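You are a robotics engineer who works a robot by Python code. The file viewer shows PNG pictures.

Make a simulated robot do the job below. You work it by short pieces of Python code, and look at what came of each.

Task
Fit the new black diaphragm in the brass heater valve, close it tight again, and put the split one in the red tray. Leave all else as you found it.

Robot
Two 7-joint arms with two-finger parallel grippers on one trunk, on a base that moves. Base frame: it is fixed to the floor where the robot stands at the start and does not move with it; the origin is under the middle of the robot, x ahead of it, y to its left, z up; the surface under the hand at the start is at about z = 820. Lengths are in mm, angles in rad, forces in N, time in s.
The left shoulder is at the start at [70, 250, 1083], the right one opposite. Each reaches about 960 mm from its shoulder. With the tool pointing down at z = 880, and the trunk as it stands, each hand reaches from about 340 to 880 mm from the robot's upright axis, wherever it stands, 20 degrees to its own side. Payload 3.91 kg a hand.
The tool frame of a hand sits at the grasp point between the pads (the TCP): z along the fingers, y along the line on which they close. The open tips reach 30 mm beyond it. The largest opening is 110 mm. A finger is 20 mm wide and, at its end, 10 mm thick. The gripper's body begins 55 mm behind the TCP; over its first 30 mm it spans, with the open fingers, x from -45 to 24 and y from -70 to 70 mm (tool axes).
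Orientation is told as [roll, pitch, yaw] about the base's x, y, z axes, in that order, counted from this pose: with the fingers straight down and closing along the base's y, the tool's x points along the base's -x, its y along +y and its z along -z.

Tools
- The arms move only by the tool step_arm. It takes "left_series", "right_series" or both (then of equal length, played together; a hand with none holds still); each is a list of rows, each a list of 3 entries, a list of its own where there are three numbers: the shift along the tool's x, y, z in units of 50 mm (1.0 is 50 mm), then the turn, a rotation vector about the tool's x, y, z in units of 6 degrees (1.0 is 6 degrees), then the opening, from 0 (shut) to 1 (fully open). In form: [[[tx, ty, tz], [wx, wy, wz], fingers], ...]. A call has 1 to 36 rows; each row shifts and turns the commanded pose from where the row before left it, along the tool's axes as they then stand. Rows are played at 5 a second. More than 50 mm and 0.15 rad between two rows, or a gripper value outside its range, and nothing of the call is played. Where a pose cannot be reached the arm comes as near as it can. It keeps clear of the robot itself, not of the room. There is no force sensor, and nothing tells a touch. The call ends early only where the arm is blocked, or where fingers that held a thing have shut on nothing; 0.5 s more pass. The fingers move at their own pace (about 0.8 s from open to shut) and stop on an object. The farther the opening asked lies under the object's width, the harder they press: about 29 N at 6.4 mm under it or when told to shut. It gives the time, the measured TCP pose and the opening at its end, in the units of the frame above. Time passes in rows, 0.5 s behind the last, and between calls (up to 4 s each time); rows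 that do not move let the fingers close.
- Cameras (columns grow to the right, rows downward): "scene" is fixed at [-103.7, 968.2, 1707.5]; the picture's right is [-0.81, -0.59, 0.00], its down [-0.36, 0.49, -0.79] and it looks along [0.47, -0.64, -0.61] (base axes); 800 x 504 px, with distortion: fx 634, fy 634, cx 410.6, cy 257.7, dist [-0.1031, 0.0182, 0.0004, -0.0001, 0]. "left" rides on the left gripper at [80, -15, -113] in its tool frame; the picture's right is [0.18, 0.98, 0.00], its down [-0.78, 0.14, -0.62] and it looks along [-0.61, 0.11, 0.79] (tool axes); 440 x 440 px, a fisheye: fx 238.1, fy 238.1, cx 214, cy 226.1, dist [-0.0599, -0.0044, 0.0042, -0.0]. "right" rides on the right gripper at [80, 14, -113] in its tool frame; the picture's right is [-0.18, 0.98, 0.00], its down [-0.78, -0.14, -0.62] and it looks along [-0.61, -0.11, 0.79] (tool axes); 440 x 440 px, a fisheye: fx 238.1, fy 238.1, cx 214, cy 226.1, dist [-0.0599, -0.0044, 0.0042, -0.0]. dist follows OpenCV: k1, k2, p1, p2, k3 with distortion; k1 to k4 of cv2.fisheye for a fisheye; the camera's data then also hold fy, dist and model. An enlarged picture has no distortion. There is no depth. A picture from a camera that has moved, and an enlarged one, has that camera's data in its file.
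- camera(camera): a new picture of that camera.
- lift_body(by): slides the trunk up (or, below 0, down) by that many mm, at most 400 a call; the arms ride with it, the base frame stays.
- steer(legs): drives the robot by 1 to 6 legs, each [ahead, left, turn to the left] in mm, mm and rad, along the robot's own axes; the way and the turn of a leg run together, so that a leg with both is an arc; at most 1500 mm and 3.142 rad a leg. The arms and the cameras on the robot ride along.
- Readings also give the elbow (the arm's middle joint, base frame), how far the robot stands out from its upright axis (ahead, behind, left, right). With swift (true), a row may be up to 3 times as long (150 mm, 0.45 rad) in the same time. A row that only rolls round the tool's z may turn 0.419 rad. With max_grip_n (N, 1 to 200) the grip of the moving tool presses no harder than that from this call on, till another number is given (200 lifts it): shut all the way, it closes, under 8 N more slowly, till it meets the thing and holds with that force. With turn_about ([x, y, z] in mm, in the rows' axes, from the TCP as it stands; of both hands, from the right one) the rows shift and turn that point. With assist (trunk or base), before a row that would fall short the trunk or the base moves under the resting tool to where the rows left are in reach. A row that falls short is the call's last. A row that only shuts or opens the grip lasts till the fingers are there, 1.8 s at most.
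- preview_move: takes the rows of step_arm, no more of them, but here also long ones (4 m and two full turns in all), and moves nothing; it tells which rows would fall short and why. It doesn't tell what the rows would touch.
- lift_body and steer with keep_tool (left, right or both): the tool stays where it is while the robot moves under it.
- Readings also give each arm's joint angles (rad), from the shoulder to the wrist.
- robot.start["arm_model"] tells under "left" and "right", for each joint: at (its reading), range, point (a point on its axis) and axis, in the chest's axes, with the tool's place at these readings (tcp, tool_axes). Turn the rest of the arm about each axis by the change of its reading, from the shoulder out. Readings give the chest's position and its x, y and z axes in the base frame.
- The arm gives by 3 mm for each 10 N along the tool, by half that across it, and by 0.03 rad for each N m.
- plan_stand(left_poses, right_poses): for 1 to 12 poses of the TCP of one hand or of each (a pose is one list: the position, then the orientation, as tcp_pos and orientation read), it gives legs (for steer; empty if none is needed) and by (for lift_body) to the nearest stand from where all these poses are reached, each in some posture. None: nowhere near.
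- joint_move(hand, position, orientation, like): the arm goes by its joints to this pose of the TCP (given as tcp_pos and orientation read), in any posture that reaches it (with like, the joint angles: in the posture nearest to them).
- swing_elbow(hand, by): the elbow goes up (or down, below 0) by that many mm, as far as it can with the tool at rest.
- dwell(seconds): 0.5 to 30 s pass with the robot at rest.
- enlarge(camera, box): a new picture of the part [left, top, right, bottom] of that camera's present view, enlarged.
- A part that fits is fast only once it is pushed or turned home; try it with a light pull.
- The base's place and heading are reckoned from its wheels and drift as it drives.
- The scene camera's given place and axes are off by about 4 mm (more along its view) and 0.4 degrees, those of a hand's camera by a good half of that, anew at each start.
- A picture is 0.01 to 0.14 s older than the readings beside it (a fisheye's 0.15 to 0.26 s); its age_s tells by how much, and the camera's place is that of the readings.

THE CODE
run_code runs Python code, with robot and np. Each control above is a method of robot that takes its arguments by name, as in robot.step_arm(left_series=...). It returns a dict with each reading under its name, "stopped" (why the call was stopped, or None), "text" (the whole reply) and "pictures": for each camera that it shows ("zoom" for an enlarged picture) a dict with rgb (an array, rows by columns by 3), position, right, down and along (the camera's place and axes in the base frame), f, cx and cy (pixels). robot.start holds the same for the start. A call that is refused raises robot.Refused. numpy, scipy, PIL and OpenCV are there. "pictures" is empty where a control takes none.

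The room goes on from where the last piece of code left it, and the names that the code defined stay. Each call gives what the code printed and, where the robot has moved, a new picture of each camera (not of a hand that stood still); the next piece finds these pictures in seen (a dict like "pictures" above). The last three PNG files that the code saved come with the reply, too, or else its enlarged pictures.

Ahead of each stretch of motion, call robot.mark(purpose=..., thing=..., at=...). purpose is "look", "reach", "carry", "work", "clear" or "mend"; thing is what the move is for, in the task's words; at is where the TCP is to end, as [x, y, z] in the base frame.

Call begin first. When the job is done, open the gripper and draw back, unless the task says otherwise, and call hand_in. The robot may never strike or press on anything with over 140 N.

Request:
begin()

```text
The code runs in /workdir/runs/start0.
time: 0.0
left_tcp_pos: [410.5, 558.2, 1034.3]
left_orientation: [-0.003, 0.001, 0.001]
left_finger_gap: 109.8
left_joint angles: [-0.003, 1.499, 0.457, 1.911, 1.656, -2.021, 0.344]
left_elbow: [87.0, 648.6, 1064.8]
right_tcp_pos: [494.2, 80.5, 1125.9]
right_orientation: [-0.002, 0.001, 0.0]
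right_finger_gap: 110.0
right_joint angles: [1.785, 0.077, -1.203, 1.534, -1.358, 1.953, -1.604]
right_elbow: [457.8, -260.7, 1177.0]
trunk travel left (down, up): [-518.0, 422.0]
robot x, y, heading: [-0.2, -0.3, -0.001]
stands out: [546.0, 290.0, 720.0, 331.0]
chest position: [3.4, 2.8, 1081.9]
chest axes: [[1.0, 0.0, -0.0032], [0.0, 1.0, -0.0022], [0.0032, 0.0022, 1.0]]
at 0 s; pictures: scene, right, left
```

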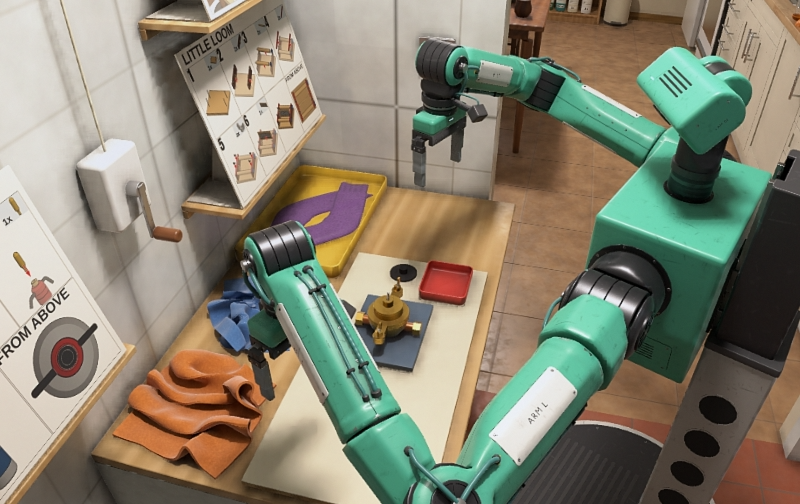

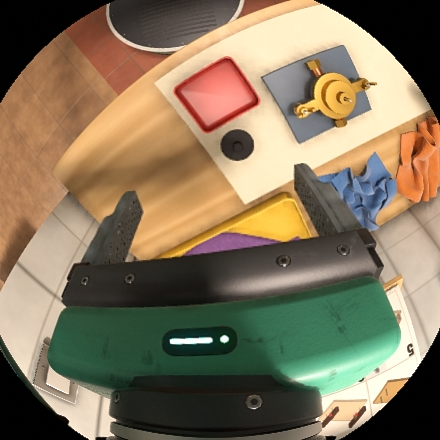

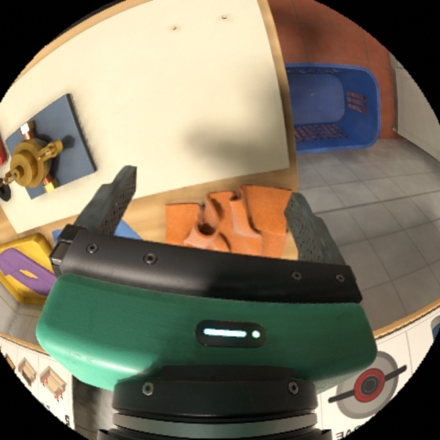

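```python
from PIL import Image
import json
print(robot.start.keys())
print(robot.start['arm_model'])
for k,v in robot.start['pictures'].items():
    print(k,{a:b for a,b in v.items() if a!='rgb'})
r=robot.enlarge(camera='scene',box=[335,245,485,385])
print(r['text'])
z=r['pictures']['zoom'];print({a:b for a,b in z.items() if a!='rgb'},z['rgb'].shape)
r2=robot.enlarge(camera='right',box=[270,40,390,160])
r3=robot.enlarge(camera='left',box=[0,100,110,210])
```

```text
dict_keys(['stopped', 'text', 'time', 'left_tcp_pos', 'left_orientation', 'left_finger_gap', 'left_joint angles', 'left_elbow', 'right_tcp_pos', 'right_orientation', 'right_finger_gap', 'right_joint angles', 'right_elbow', 'trunk travel left (down, up)', 'robot x, y, heading', 'stands out', 'chest position', 'chest axes', 'pictures', 'arm_model'])
{'left': {'at': [-0.00401, 1.49976, 0.45797, 1.91183, 1.65702, -2.02039, 0.34383], 'range': [[-1.15192, 2.96706], [-0.40143, 2.56563], [-2.56563, 2.56563], [0.03491, 2.51327], [-2.86234, 2.86234], [-2.00713, 2.00713], [-3.00197, 3.00197]], 'point': [[66.6, 172.0, 0.9], [66.5, 247.6, 1.1], [66.5, 367.3, -7.2], [84.5, 647.3, -17.6], [190.6, 630.2, 35.9], [403.4, 553.4, 146.1], [403.7, 553.6, 91.1]], 'axis': [[0.0, -1.0, -0.0022], [1.0, 0.0, -0.0008], [0.0001, -0.9976, 0.0688], [0.4414, -0.0617, -0.8952], [-0.8457, 0.305, -0.438], [-0.3369, -0.9415, -0.0051], [-0.0053, -0.0035, 1.0]], 'slides': [False, False, False, False, False, False, False], 'tcp': [404.4, 554.1, -43.9], 'tool_axes': [[-1.0, -0.0001, -0.0053], [-0.0001, 1.0, 0.0035], [0.0053, 0.0035, -1.0]]}, 'right': {'at': [1.7846, 0.07732, -1.2034, 1.5338, -1.35804, 1.9532, -1.60413], 'range': [[-1.15192, 2.96706], [-0.40143, 2.56563], [-2.56563, 2.56563], [0.03491, 2.51327], [-2.86234, 2.86234], [-2.00713, 2.00713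], [-3.00197, 3.00197]], 'point': [[66.6, -176.8, 0.2], [66.6, -252.4, 0.0], [183.4, -261.7, 25.7], [455.9, -264.9, 93.2], [478.8, -157.5, 141.7], [486.1, 75.5, 236.3], [486.4, 75.7, 181.3]], 'axis': [[0.0, -1.0, -0.0022], [0.2154, 0.0022, -0.9765], [0.9736, -0.0778, 0.2145], [-0.2281, -0.3602, 0.9046], [0.029, 0.9261, 0.3761], [-0.9994, 0.0334, -0.0053], [0.0054, 0.003, -1.0]], 'slides': [False, False, False, False, False, False, False], 'tcp': [487.1, 76.1, 46.3], 'tool_axes': [[-1.0, 0.0001, -0.0054], [0.0001, 1.0, 0.003], [0.0054, 0.003, -1.0]]}}
scene {'position': array([-103.7,  968.2, 1707.5]), 'right': array([-0.8053, -0.5929,  0.    ]), 'down': array([-0.362 ,  0.4917, -0.7919]), 'along': array([ 0.4695, -0.6377, -0.6106]), 'f': 634.0, 'cx': 410.6, 'cy': 257.7, 'fy': 634.0, 'dist': array([-1.031e-01,  1.820e-02,  4.000e-04, -1.000e-04,  0.000e+00]), 'model': 'radial', 'age_s': 0.077}
right {'position': array([ 414.7,   95.8, 1238.5]), 'right': array([ 0.1793,  0.9838, -0.0012]), 'down': array([ 0.7764, -0.1408,  0.6143]), 'along': array([ 0.6041, -0.1111, -0.7891]), 'f': 238.1, 'cx': 214.0, 'cy': 226.1, 'fy': 238.1, 'dist': array([-0.0599, -0.0044,  0.0042, -0.    ]), 'model': 'fisheye', 'age_s': 0.163}
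left {'position': array([ 330.9,  544.6, 1146.5]), 'right': array([-0.179 ,  0.9839, -0.0027]), 'down': array([0.7762, 0.1429, 0.6141]), 'along': array([ 0.6045,  0.1078, -0.7892]), 'f': 238.1, 'cx': 214.0, 'cy': 226.1, 'fy': 238.1, 'dist': array([-0.0599, -0.0044,  0.0042, -0.    ]), 'model': 'fisheye', 'age_s': 0.254}
3.59 times; it has an f, cx and cy of its own
{'position': array([-103.7,  968.2, 1707.5]), 'right': array([-0.8053, -0.5929,  0.    ]), 'down': array([-0.362 ,  0.4917, -0.7919]), 'along': array([ 0.4695, -0.6377, -0.6106]), 'f': 2279.1, 'cx': 402.0, 'cy': 45.6, 'age_s': 0.077} (506, 800, 3)
at 0 s; pictures: 002_zoom.png, 003_zoom.png, 004_zoom.png
```

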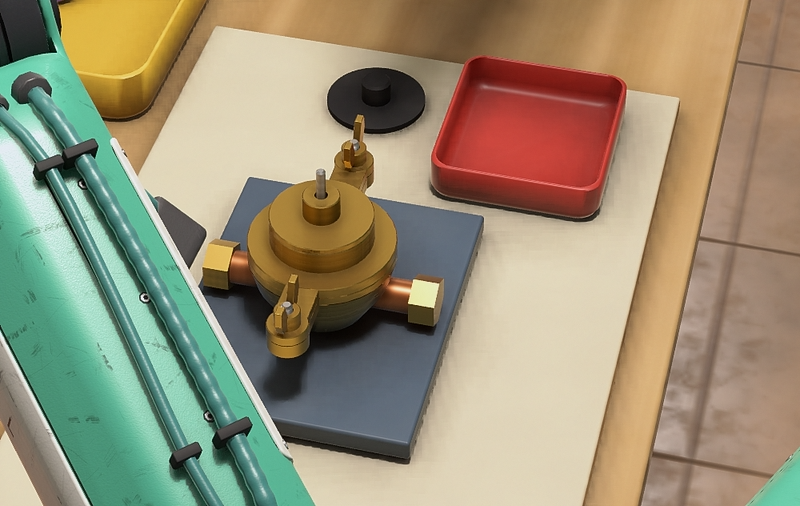

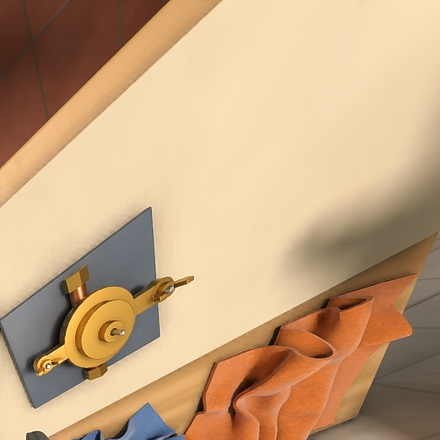

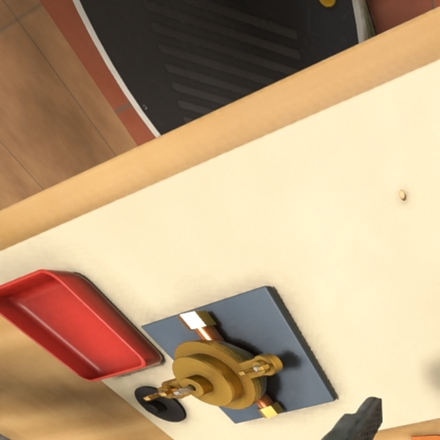

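```python
def info(z): return {a:b for a,b in z.items() if a!='rgb'}
Z={}
def zoom(cam,box,name=None,scale=1):
    r=robot.enlarge(camera=cam,box=box); z=r['pictures']['zoom']; print(r['text'],info(z),z['rgb'].shape)
    if name:
        Z[name]=z
        im=Image.fromarray(z['rgb'])
        if scale!=1: im=im.resize((int(im.width*scale),int(im.height*scale)),Image.LANCZOS)
        im.save(name+'.png')
    return z
zoom('scene',[345,275,430,350],'s1',1.5)
zoom('right',[295,55,380,135],'r1',2)
zoom('left',[0,125,75,200],'l1',2)
```

```text
6.71 times; it has an f, cx and cy of its own {'position': array([-103.7,  968.2, 1707.5]), 'right': array([-0.8053, -0.5929,  0.    ]), 'down': array([-0.362 ,  0.4917, -0.7919]), 'along': array([ 0.4695, -0.6377, -0.6106]), 'f': 4253.5, 'cx': 555.4, 'cy': -115.9, 'age_s': 0.077} (506, 800, 3)
2.04 times; it has an f, cx and cy of its own {'position': array([ 414.7,   95.8, 1238.5]), 'right': array([ 0.1793,  0.9838, -0.0012]), 'down': array([ 0.7764, -0.1408,  0.6143]), 'along': array([ 0.6041, -0.1111, -0.7891]), 'f': 485.2, 'cx': -185.1, 'cy': 645.7, 'age_s': 0.163} (440, 440, 3)
1.94 times; it has an f, cx and cy of its own {'position': array([ 330.9,  544.6, 1146.5]), 'right': array([-0.179 ,  0.9839, -0.0027]), 'down': array([0.7762, 0.1429, 0.6141]), 'along': array([ 0.6045,  0.1078, -0.7892]), 'f': 461.5, 'cx': 755.3, 'cy': 428.0, 'age_s': 0.254} (440, 440, 3)
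at 0 s; pictures: s1.png, r1.png, l1.png
```

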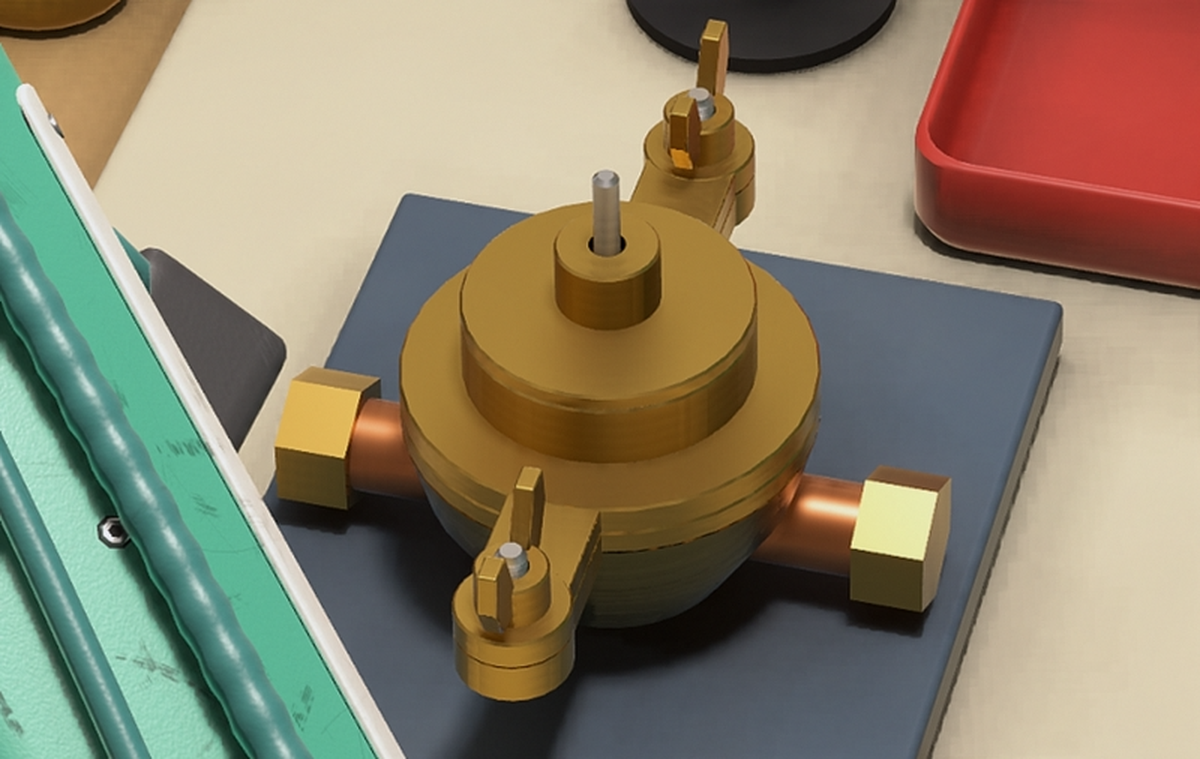

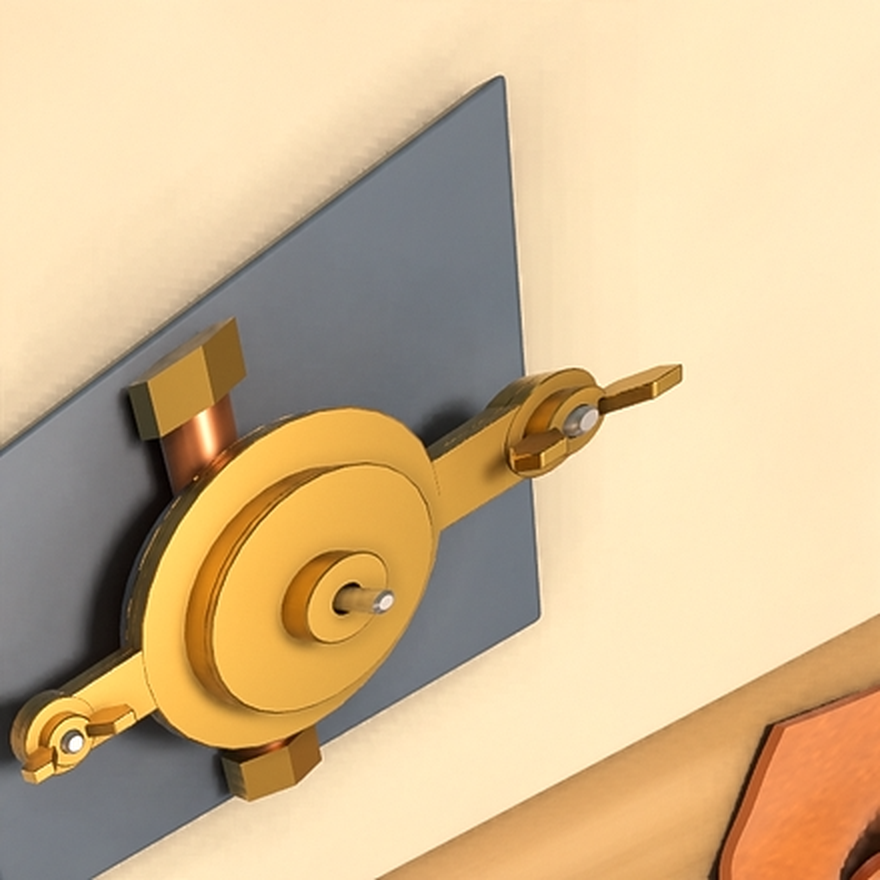

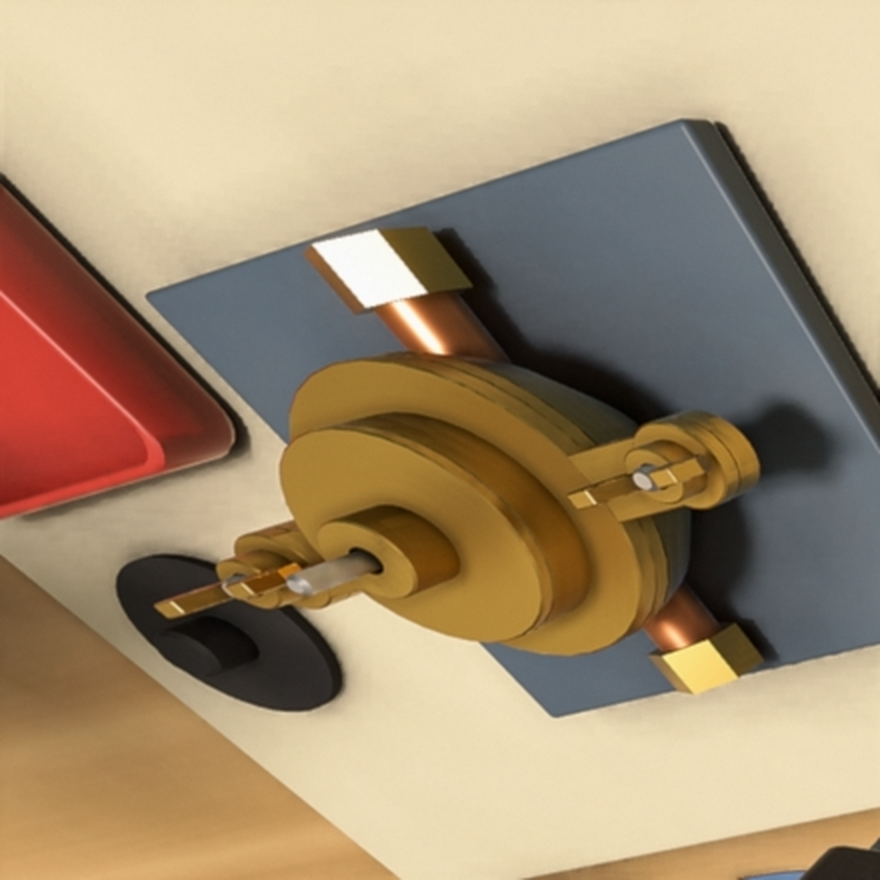

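```python
zoom('left',[160,0,240,60],'l2',2)
zoom('scene',[0,160,140,504],'s2',1.5)
zoom('scene',[230,330,480,504],'s3',1.5)
```

```text
2.33 times; it has an f, cx and cy of its own {'position': array([ 330.9,  544.6, 1146.5]), 'right': array([-0.179 ,  0.9839, -0.0027]), 'down': array([0.7762, 0.1429, 0.6141]), 'along': array([ 0.6045,  0.1078, -0.7892]), 'f': 554.3, 'cx': 279.1, 'cy': 927.4, 'age_s': 0.254} (440, 440, 3)
1.39 times; it has an f, cx and cy of its own {'position': array([-103.7,  968.2, 1707.5]), 'right': array([-0.8053, -0.5929,  0.    ]), 'down': array([-0.362 ,  0.4917, -0.7919]), 'along': array([ 0.4695, -0.6377, -0.6106]), 'f': 880.8, 'cx': 608.6, 'cy': 142.3, 'age_s': 0.077} (506, 800, 3)
2.81 times; it has an f, cx and cy of its own {'position': array([-103.7,  968.2, 1707.5]), 'right': array([-0.8053, -0.5929,  0.    ]), 'down': array([-0.362 ,  0.4917, -0.7919]), 'along': array([ 0.4695, -0.6377, -0.6106]), 'f': 1783.5, 'cx': 560.9, 'cy': -203.9, 'age_s': 0.077} (506, 800, 3)
at 0 s; pictures: l2.png, s2.png, s3.png
```

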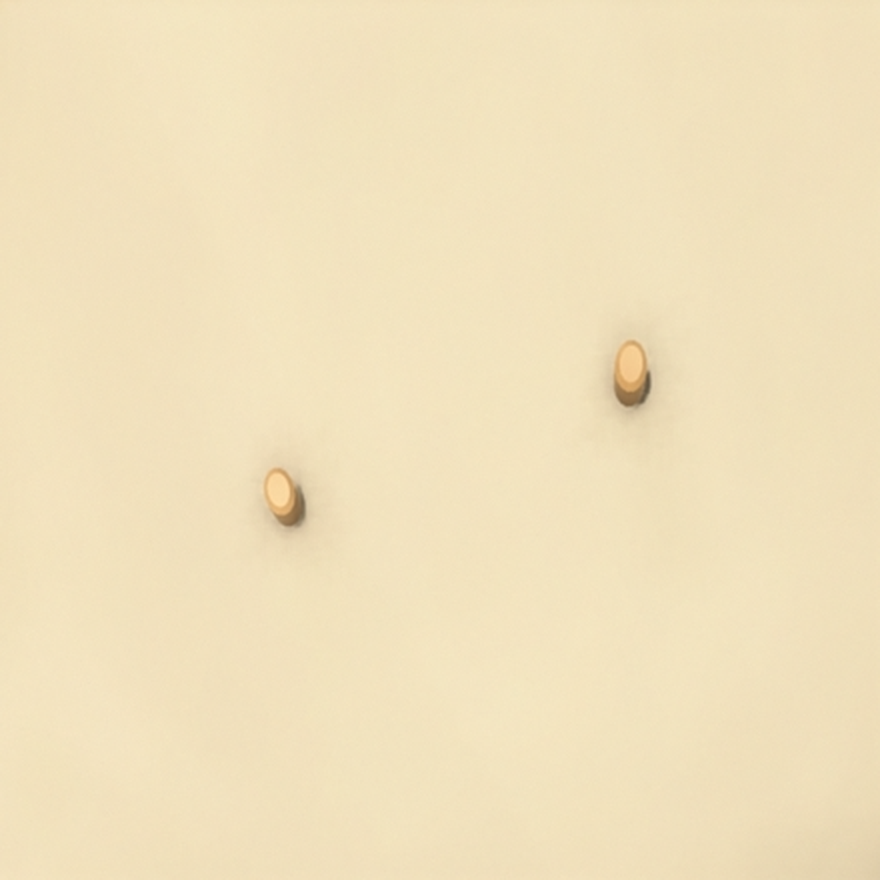

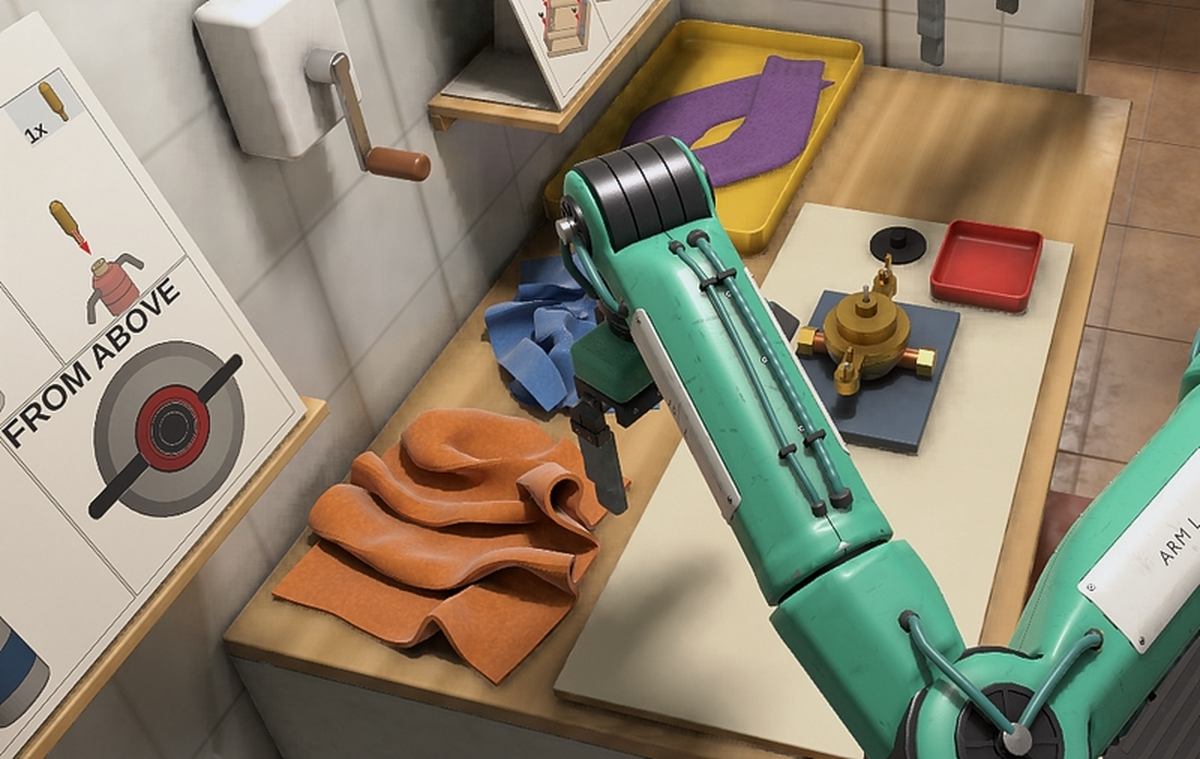

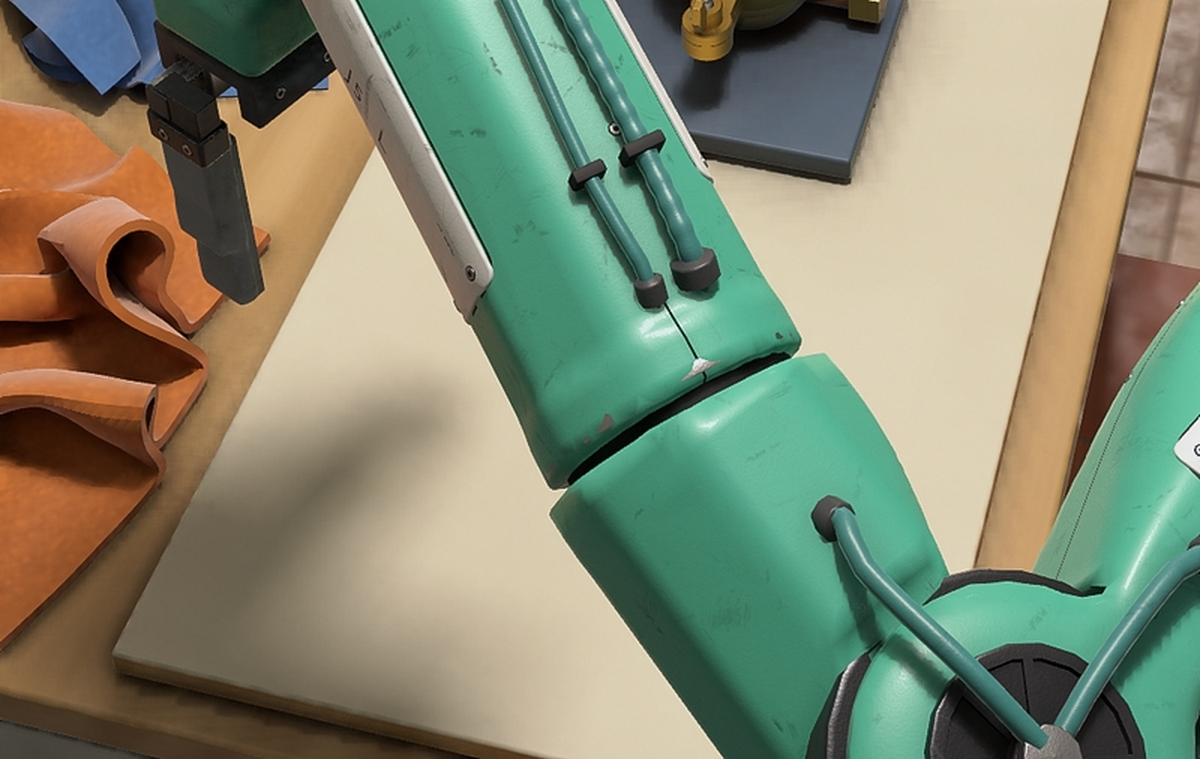

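```python
import cv2
from scipy.spatial.transform import Rotation as Rot
np.set_printoptions(precision=2,suppress=True,linewidth=160)
def ray(c,u,v):
    x=(u-c['cx'])/c['f']; y=(v-c['cy'])/c.get('fy',c['f'])
    if c.get('model')=='fisheye':
        K=np.array([[c['f'],0,c['cx']],[0,c['fy'],c['cy']],[0,0,1]])
        x,y=cv2.fisheye.undistortPoints(np.array([[[u,v]]],float),K,np.array(c['dist'],float))[0,0]
    elif c.get('model')=='radial':
        K=np.array([[c['f'],0,c['cx']],[0,c['fy'],c['cy']],[0,0,1]])
        x,y=cv2.undistortPoints(np.array([[[u,v]]],float),K,np.array(c['dist'],float))[0,0]
    d=np.array(c['right'])*x+np.array(c['down'])*y+np.array(c['along'])
    return np.array(c['position'],float),d/np.linalg.norm(d)
def proj(c,P):
    P=np.atleast_2d(np.array(P,float))-np.array(c['position'])
    X=np.stack([P@c['right'],P@c['down'],P@c['along']],1)
    K=np.array([[c['f'],0,c['cx']],[0,c.get('fy',c['f']),c['cy']],[0,0,1]])
    if c.get('model')=='fisheye':
        return cv2.fisheye.projectPoints(X[None],np.zeros(3),np.zeros(3),K,np.array(c['dist'],float))[0][0]
    if c.get('model')=='radial':
        return cv2.projectPoints(X,np.zeros(3),np.zeros(3),K,np.array(c['dist'],float))[0][:,0]
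    return np.stack([X[:,0]/X[:,2]*c['f']+c['cx'],X[:,1]/X[:,2]*c['f']+c['cy']],1)
def onz(c,u,v,z):
    o,d=ray(c,u,v); return o+d*(z-o[2])/d[2]
def tri(rays):
    A=np.zeros((3,3));b=np.zeros(3)
    for o,d in rays:
        M=np.eye(3)-np.outer(d,d);A+=M;b+=M@o
    p=np.linalg.solve(A,b)
    return p,[float(round(np.linalg.norm((np.eye(3)-np.outer(d,d))@(p-o)),2)) for o,d in rays]
def S(u,v,s): return ((u+.5)/s-.5,(v+.5)/s-.5)
pts={'pin':[(606,177),(385,602),(297,584)],'studA':[(511,550),(588,418),(641,480)],'studB':[(698,95),(74,743),(232,587)],
 'plate_c1':[None,(502,76),(690,121)],'plate_c2':[(1062,304),None,(147,294)],'plate_c3':[(406,194),None,(554,717)],
 'wingA_in':[(531,471),(535,460),(580,499)],'wingA_out':[(492,568),(668,378),(665,476)],
 'wingB_in':[(684,102),(120,715),(265,584)],'wingB_out':[(716,24),(35,768),(170,608)]}
for k,v in pts.items():
    rs=[ray(Z[n],*S(*p,s)) for n,p,s in zip(['s1','r1','l1'],v,[1.5,2,2]) if p]
    print(k,*tri(rs))
    if len(rs)==3: print('    hands only',*tri(rs[1:]))
```

```text
pin [460.51 278.52 939.28] [3.65, 1.33, 2.64]
    hands only [461.89 280.36 938.5 ] [0.36, 0.36]
studA [434.85 339.12 906.33] [2.98, 0.5, 2.71]
    hands only [435.93 340.64 905.62] [0.98, 0.98]
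studB [486.2  217.44 905.  ] [3.52, 1.29, 2.44]
    hands only [487.64 218.9  904.26] [0.37, 0.37]
plate_c1 [363.76 335.76 844.55] [1.53, 1.53]
plate_c2 [439.56 150.98 827.85] [0.23, 0.23]
plate_c3 [586.97 187.03 808.78] [1.88, 1.88]
wingA_in [440.9  325.58 911.12] [3.18, 0.51, 2.92]
    hands only [441.9  327.43 909.87] [0.86, 0.86]
wingA_out [429.99 350.43 913.04] [3.17, 0.48, 2.92]
    hands only [431.04 352.21 912.03] [0.97, 0.97]
wingB_in [481.51 228.51 909.43] [4.94, 0.99, 4.66]
    hands only [482.86 231.12 906.34] [1.16, 1.16]
wingB_out [491.05 204.71 911.19] [3.43, 0.81, 3.46]
    hands only [492.35 206.29 909.88] [1.54, 1.54]
at 0 s; pictures: none, as the robot has not moved
```

```python
z=zoom('scene',[368,315,394,348],'s4',1.5)
z=zoom('scene',[385,272,411,305],'s5',1.5)
z=zoom('right',[170,50,270,170],'r2',2)
```

```text
14.61 times; it has an f, cx and cy of its own {'position': array([-103.7,  968.2, 1707.5]), 'right': array([-0.81, -0.59,  0.  ]), 'down': array([-0.36,  0.49, -0.79]), 'along': array([ 0.47, -0.64, -0.61]), 'f': 9260.8, 'cx': 833.2, 'cy': -827.0, 'age_s': 0.077} (506, 800, 3)
14.61 times; it has an f, cx and cy of its own {'position': array([-103.7,  968.2, 1707.5]), 'right': array([-0.81, -0.59,  0.  ]), 'down': array([-0.36,  0.49, -0.79]), 'along': array([ 0.47, -0.64, -0.61]), 'f': 9260.8, 'cx': 583.6, 'cy': -197.2, 'age_s': 0.077} (506, 800, 3)
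2.44 times; it has an f, cx and cy of its own {'position': array([ 414.7,   95.8, 1238.5]), 'right': array([ 0.18,  0.98, -0.  ]), 'down': array([ 0.78, -0.14,  0.61]), 'along': array([ 0.6 , -0.11, -0.79]), 'f': 581.3, 'cx': 199.2, 'cy': 579.9, 'age_s': 0.163} (440, 440, 3)
at 0 s; pictures: s4.png, s5.png, r2.png
```

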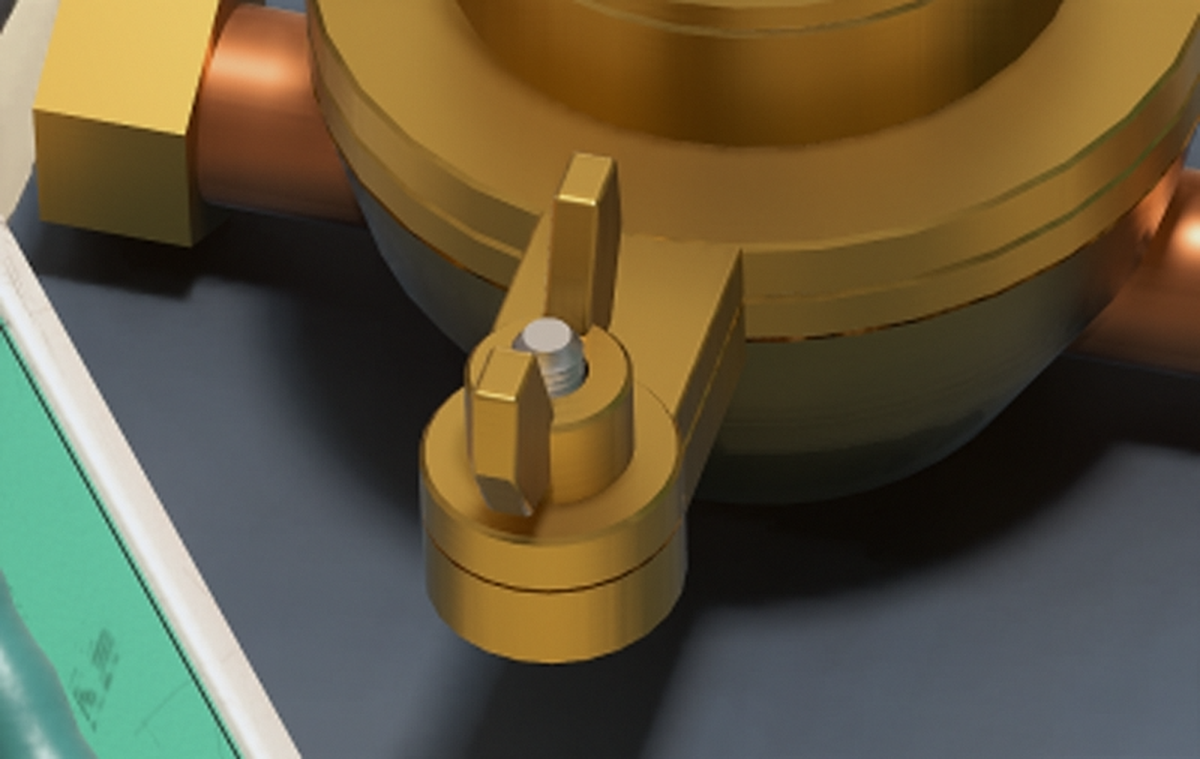

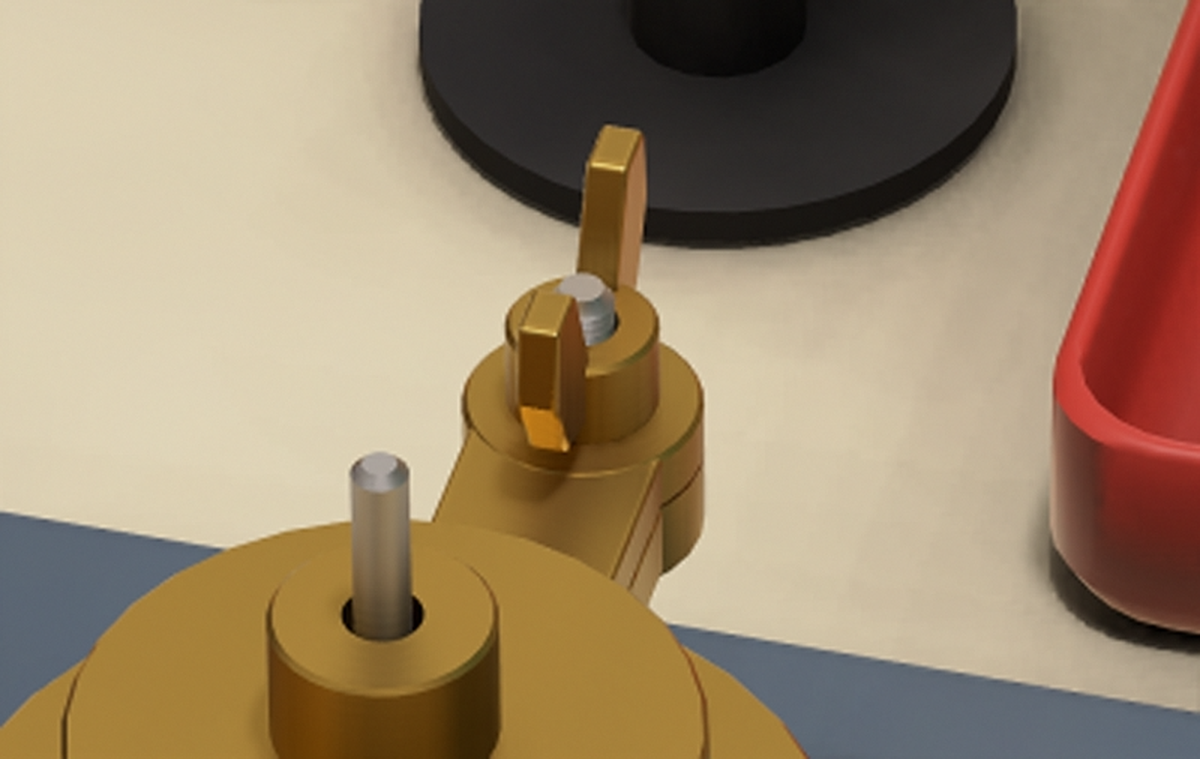

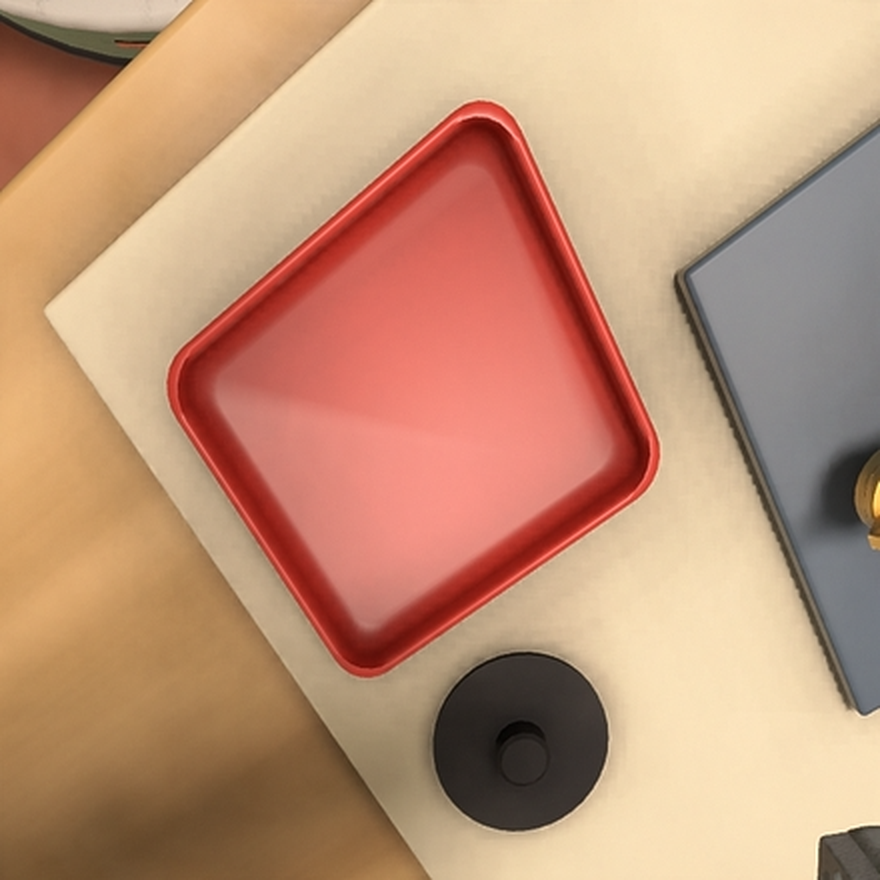

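```python
z0=r['pictures']['zoom']
print('knob top',tri([ray(z0,376,79),ray(Z['r2'],*S(524,759,2))]))
print('board corner',tri([ray(z0,679,98),ray(Z['r2'],*S(45,312,2))]))
print('plate corner',tri([ray(z0,484,217),ray(Z['r2'],*S(683,274,2))]))
print('plate corner',tri([ray(Z['l1'],*S(147,294,2)),ray(Z['r2'],*S(683,274,2))]))
for p in [(480,105),(655,460),(368,672),(172,385)]: print('tray',onz(Z['r2'],*S(*p,2),850))
for p in [(279,488),(630,363)]: print('peg',onz(Z['l2'],*S(*p,2),845))
for yaw in [0.4,0.4+1.57,0.4-1.57]:
    print(yaw,robot.plan_stand(right_poses=[[461,279,915,0,0,yaw]])['text'])
    print(yaw,robot.plan_stand(right_poses=[[436,340,925,0,0,yaw]])['text'])
    print(yaw,robot.plan_stand(left_poses=[[436,340,925,0,0,yaw],[487,218,925,0,0,yaw],[550,100,865,0,0,yaw],[460,70,870,0,0,yaw]])['text'])
```

```text
knob top (array([549.13, 111.64, 853.  ]), [2.41, 2.41])
board corner (array([406.97,  -8.17, 826.83]), [2.54, 2.54])
plate corner (array([430.2 , 168.69, 845.34]), [2.27, 2.27])
plate corner (array([433.27, 170.29, 843.8 ]), [1.01, 1.01])
tray [389.28 120.42 850.  ]
tray [473.65 159.61 850.  ]
tray [516.08  66.82 850.  ]
tray [431.35  27.98 850.  ]
peg [270.9  482.84 845.  ]
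peg [246.6  540.63 845.  ]
0.4 legs: [[75.0, 0.0, 0.0]]
by: 0.0
0.4 legs: [[75.0, 75.0, 0.0]]
by: 0.0
0.4 legs: []
by: 0.0
1.9700000000000002 legs: [[75.0, 0.0, 0.0]]
by: 0.0
1.9700000000000002 legs: [[75.0, 75.0, 0.0]]
by: 0.0
1.9700000000000002 legs: []
by: 0.0
-1.17 legs: [[75.0, 0.0, 0.0]]
by: 0.0
-1.17 legs: [[75.0, 75.0, 0.0]]
by: 0.0
-1.17 legs: []
by: 0.0
at 0 s; pictures: scene
```

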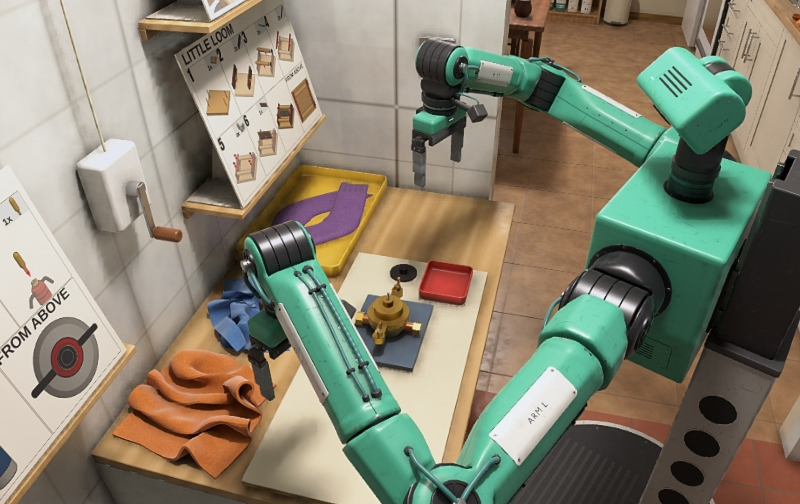

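```python
R0=np.diag([-1.,1,-1])
def Rof(o): return Rot.from_euler('xyz',o).as_matrix()@R0
def Oof(R): return Rot.from_matrix(R@R0).as_euler('xyz')
last=dict(robot.start)
CMD={h:dict(p=np.array(last[h+'_tcp_pos'],float),o=np.array(last[h+'_orientation'],float),g=110.) for h in ('left','right')}
def rows_from(h,poses):
    # poses: list of (p, [roll,pitch,yaw unwrapped], gap mm)
    p=CMD[h]['p'].copy();R=Rof(CMD[h]['o']);rows=[]
    for q,o,g in poses:
        Rn=Rof(o);t=R.T@(np.array(q)-p)/50;w=Rot.from_matrix(R.T@Rn).as_rotvec()/np.radians(6)
        rows.append([t.tolist(),w.tolist(),float(np.clip(g/110,0,1))]);p=np.array(q,float);R=Rn
    return rows
def seg(a,b,v=40,w=0.14,n=None,ease=False):
    (p0,o0,g0),(p1,o1,g1)=a,b
    p0,p1,o0,o1=[np.array(x,float) for x in (p0,p1,o0,o1)]
    k=1.5 if ease else 1
    if n is None: n=max(1,int(np.ceil(max(k*np.linalg.norm(p1-p0)/v,k*np.linalg.norm(o1-o0)/w)-1e-9)))
    out=[]
    for i in range(1,n+1):
        s=i/n
        if ease: s=s*s*(3-2*s)
        out.append((p0+(p1-p0)*s,o0+(o1-o0)*s,g1))
    return out
def cur(h): return (CMD[h]['p'].copy(),CMD[h]['o'].copy(),CMD[h]['g'])
for yaw in [0,0.4,1.0]:
    print(robot.preview_move(right_series=rows_from('right',seg(cur('right'),([462,280,910],[0,0,yaw],50))))['text'])
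print(robot.preview_move(left_series=rows_from('left',seg(cur('left'),([436,340,925],[0,0,-1.17],50))))['text'])
a=([436,340,925],[0,0,-1.17],50)
print(robot.preview_move(left_series=rows_from('left',seg(cur('left'),a)+seg(a,(a[0],[0,0,1.97],50),w=.4)))['text'])
print(robot.preview_move(left_series=rows_from('left',seg(cur('left'),a)+seg(a,(a[0],[0,0,-4.31],50),w=.4)))['text'])
zoom('scene',[395,90,495,195],'s6',1.5)
zoom('scene',[235,320,295,405],'s7',1.5)
```

```text
every row is in reach
every row is in reach
every row is in reach
every row is in reach
every row is in reach
left hand would fall short: row 17 (row 17: joint 7 at its end (1 is at the shoulder); short by 0.0 mm and 0.384 rad; another posture of the arm reaches the last pose; with assist the robot looks for a place from which the rows are in reach)
4.74 times; it has an f, cx and cy of its own {'position': array([-103.7,  968.2, 1707.5]), 'right': array([-0.81, -0.59,  0.  ]), 'down': array([-0.36,  0.49, -0.79]), 'along': array([ 0.47, -0.64, -0.61]), 'f': 3008.2, 'cx': 235.0, 'cy': 803.2, 'age_s': 0.077} (506, 800, 3)
5.83 times; it has an f, cx and cy of its own {'position': array([-103.7,  968.2, 1707.5]), 'right': array([-0.81, -0.59,  0.  ]), 'down': array([-0.36,  0.49, -0.79]), 'along': array([ 0.47, -0.64, -0.61]), 'f': 3698.7, 'cx': 1257.7, 'cy': -365.1, 'age_s': 0.077} (506, 800, 3)
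at 0 s; pictures: scene, s6.png, s7.png
```

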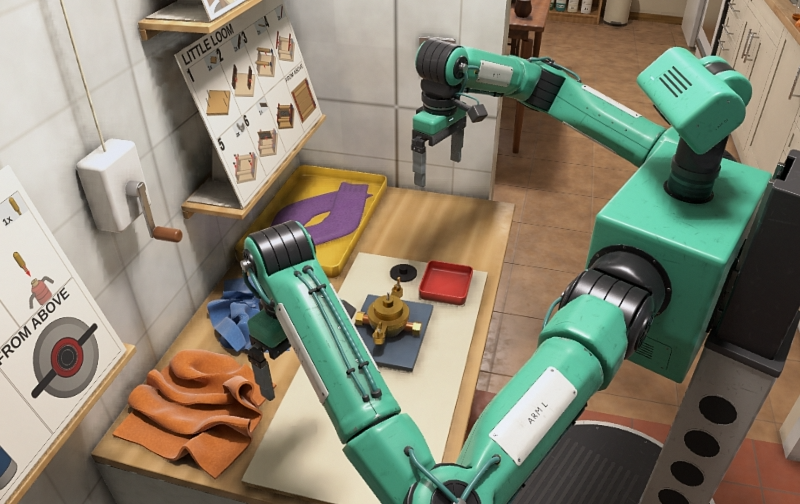

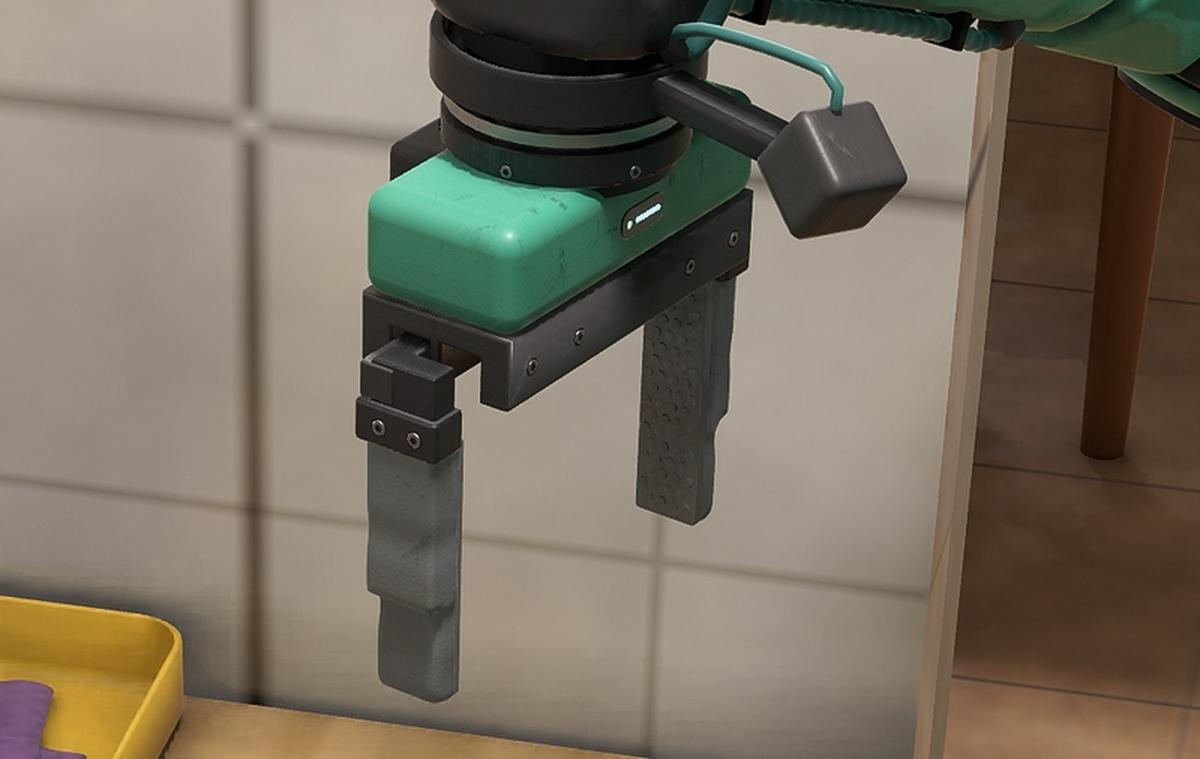

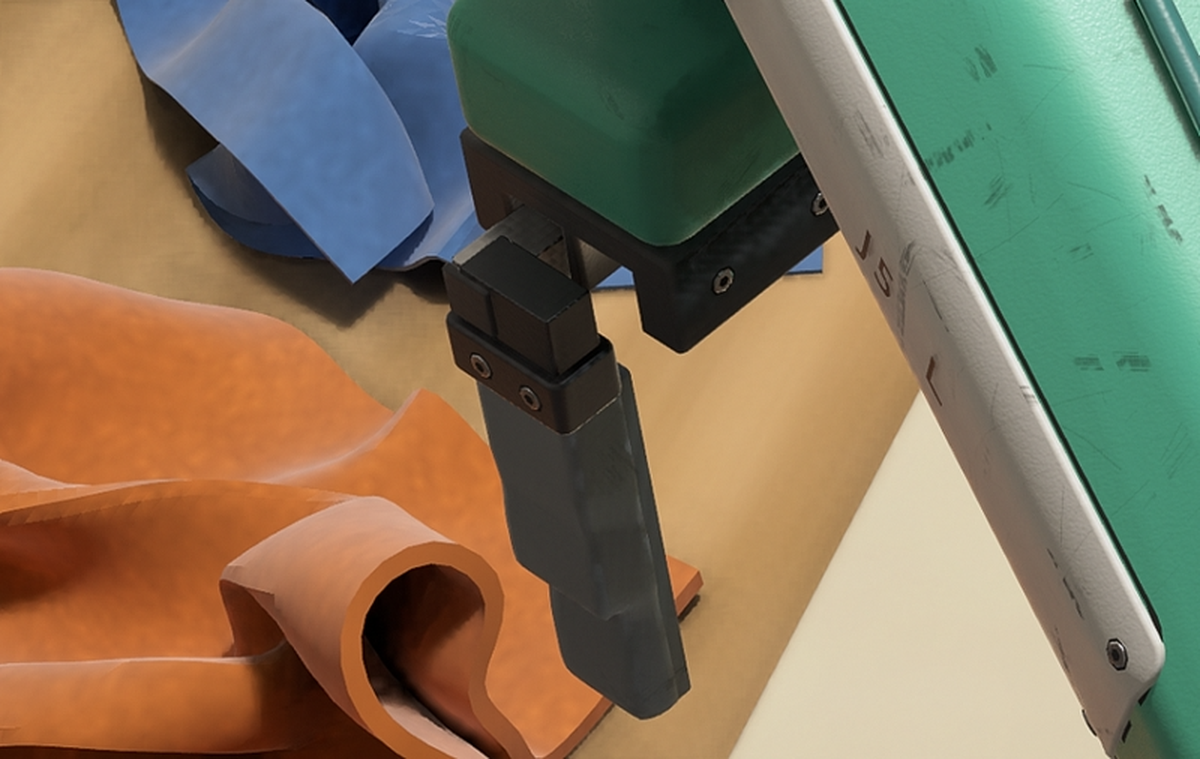

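```python
from PIL import ImageDraw
def pose(h,rd=None):
    rd=rd or last
    return np.array(rd[h+'_tcp_pos'],float),Rof(rd[h+'_orientation'])
def t2b(h,P,rd=None):
    p,R=pose(h,rd);return np.atleast_2d(P)@R.T+p
def zoom(cam,box,name,scale=2,pts=None,lines=None,save=True):
    r=robot.enlarge(camera=cam,box=[int(round(b)) for b in box]); z=r['pictures']['zoom']; z['rd']=dict(last); z['s']=scale; z['cam']=cam
    Z[name]=z
    if save: show(name,pts,lines)
    return z
def show(name,pts=None,lines=None,c=None,out=None):
    z=Z[name];s=z['s'];c=c or z
    im=Image.fromarray(z['rgb']);im=im.resize((int(im.width*s),int(im.height*s)),Image.LANCZOS);d=ImageDraw.Draw(im)
    if pts is not None:
        for u,v in (proj(c,pts)+.5)*s-.5:
            d.line([u-5,v,u+5,v],fill=(255,0,255));d.line([u,v-5,u,v+5],fill=(255,0,255))
    for L in (lines or []):
        d.line([tuple(x) for x in (proj(c,L)+.5)*s-.5],fill=(0,255,255))
    im.save((out or name)+'.png')
for n,s,cam in [('s1',1.5,'scene'),('r1',2,'right'),('l1',2,'left'),('l2',2,'left'),('r2',2,'right'),('s4',1.5,'scene'),('s5',1.5,'scene'),('s6',1.5,'scene'),('s7',1.5,'scene')]:
    Z[n]['s']=s;Z[n]['rd']=dict(last);Z[n]['cam']=cam
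def tips(h,rd=None):
    g=(rd or last)[h+'_finger_gap']/2
    return t2b(h,[[x,y,30] for y in (-g,g) for x in (-10,10)],rd)
zoom('left',[95,150,165,220],'lf1',2,tips('left'))
zoom('left',[260,175,330,245],'lf2',2,tips('left'))
for n in ['lf1','lf2']: print((proj(Z[n],tips('left'))+.5)*2-.5,Z[n]['f'])
show('s6',tips('right'))
print((proj(Z['s6'],tips('right'))+.5)*1.5-.5)
print((proj(Z['s7'],tips('left'))+.5)*1.5-.5)
```

```text
[[ 554.5   567.4 ]
 [ 544.21  297.2 ]
 [2066.06  798.43]
 [2169.69  565.62]] 1170.6
[[-1352.55   270.29]
 [-1363.46   -16.16]
 [  249.91   515.21]
 [  359.78   268.4 ]] 1241.0
[[601.45 491.1 ]
 [661.43 511.8 ]
 [368.77 654.85]
 [430.46 678.08]]
[[1050.69  242.3 ]
 [1135.44  291.59]
 [ 586.07  637.37]
 [ 672.57  694.67]]
at 0 s; pictures: lf1.png, lf2.png, s6.png
```

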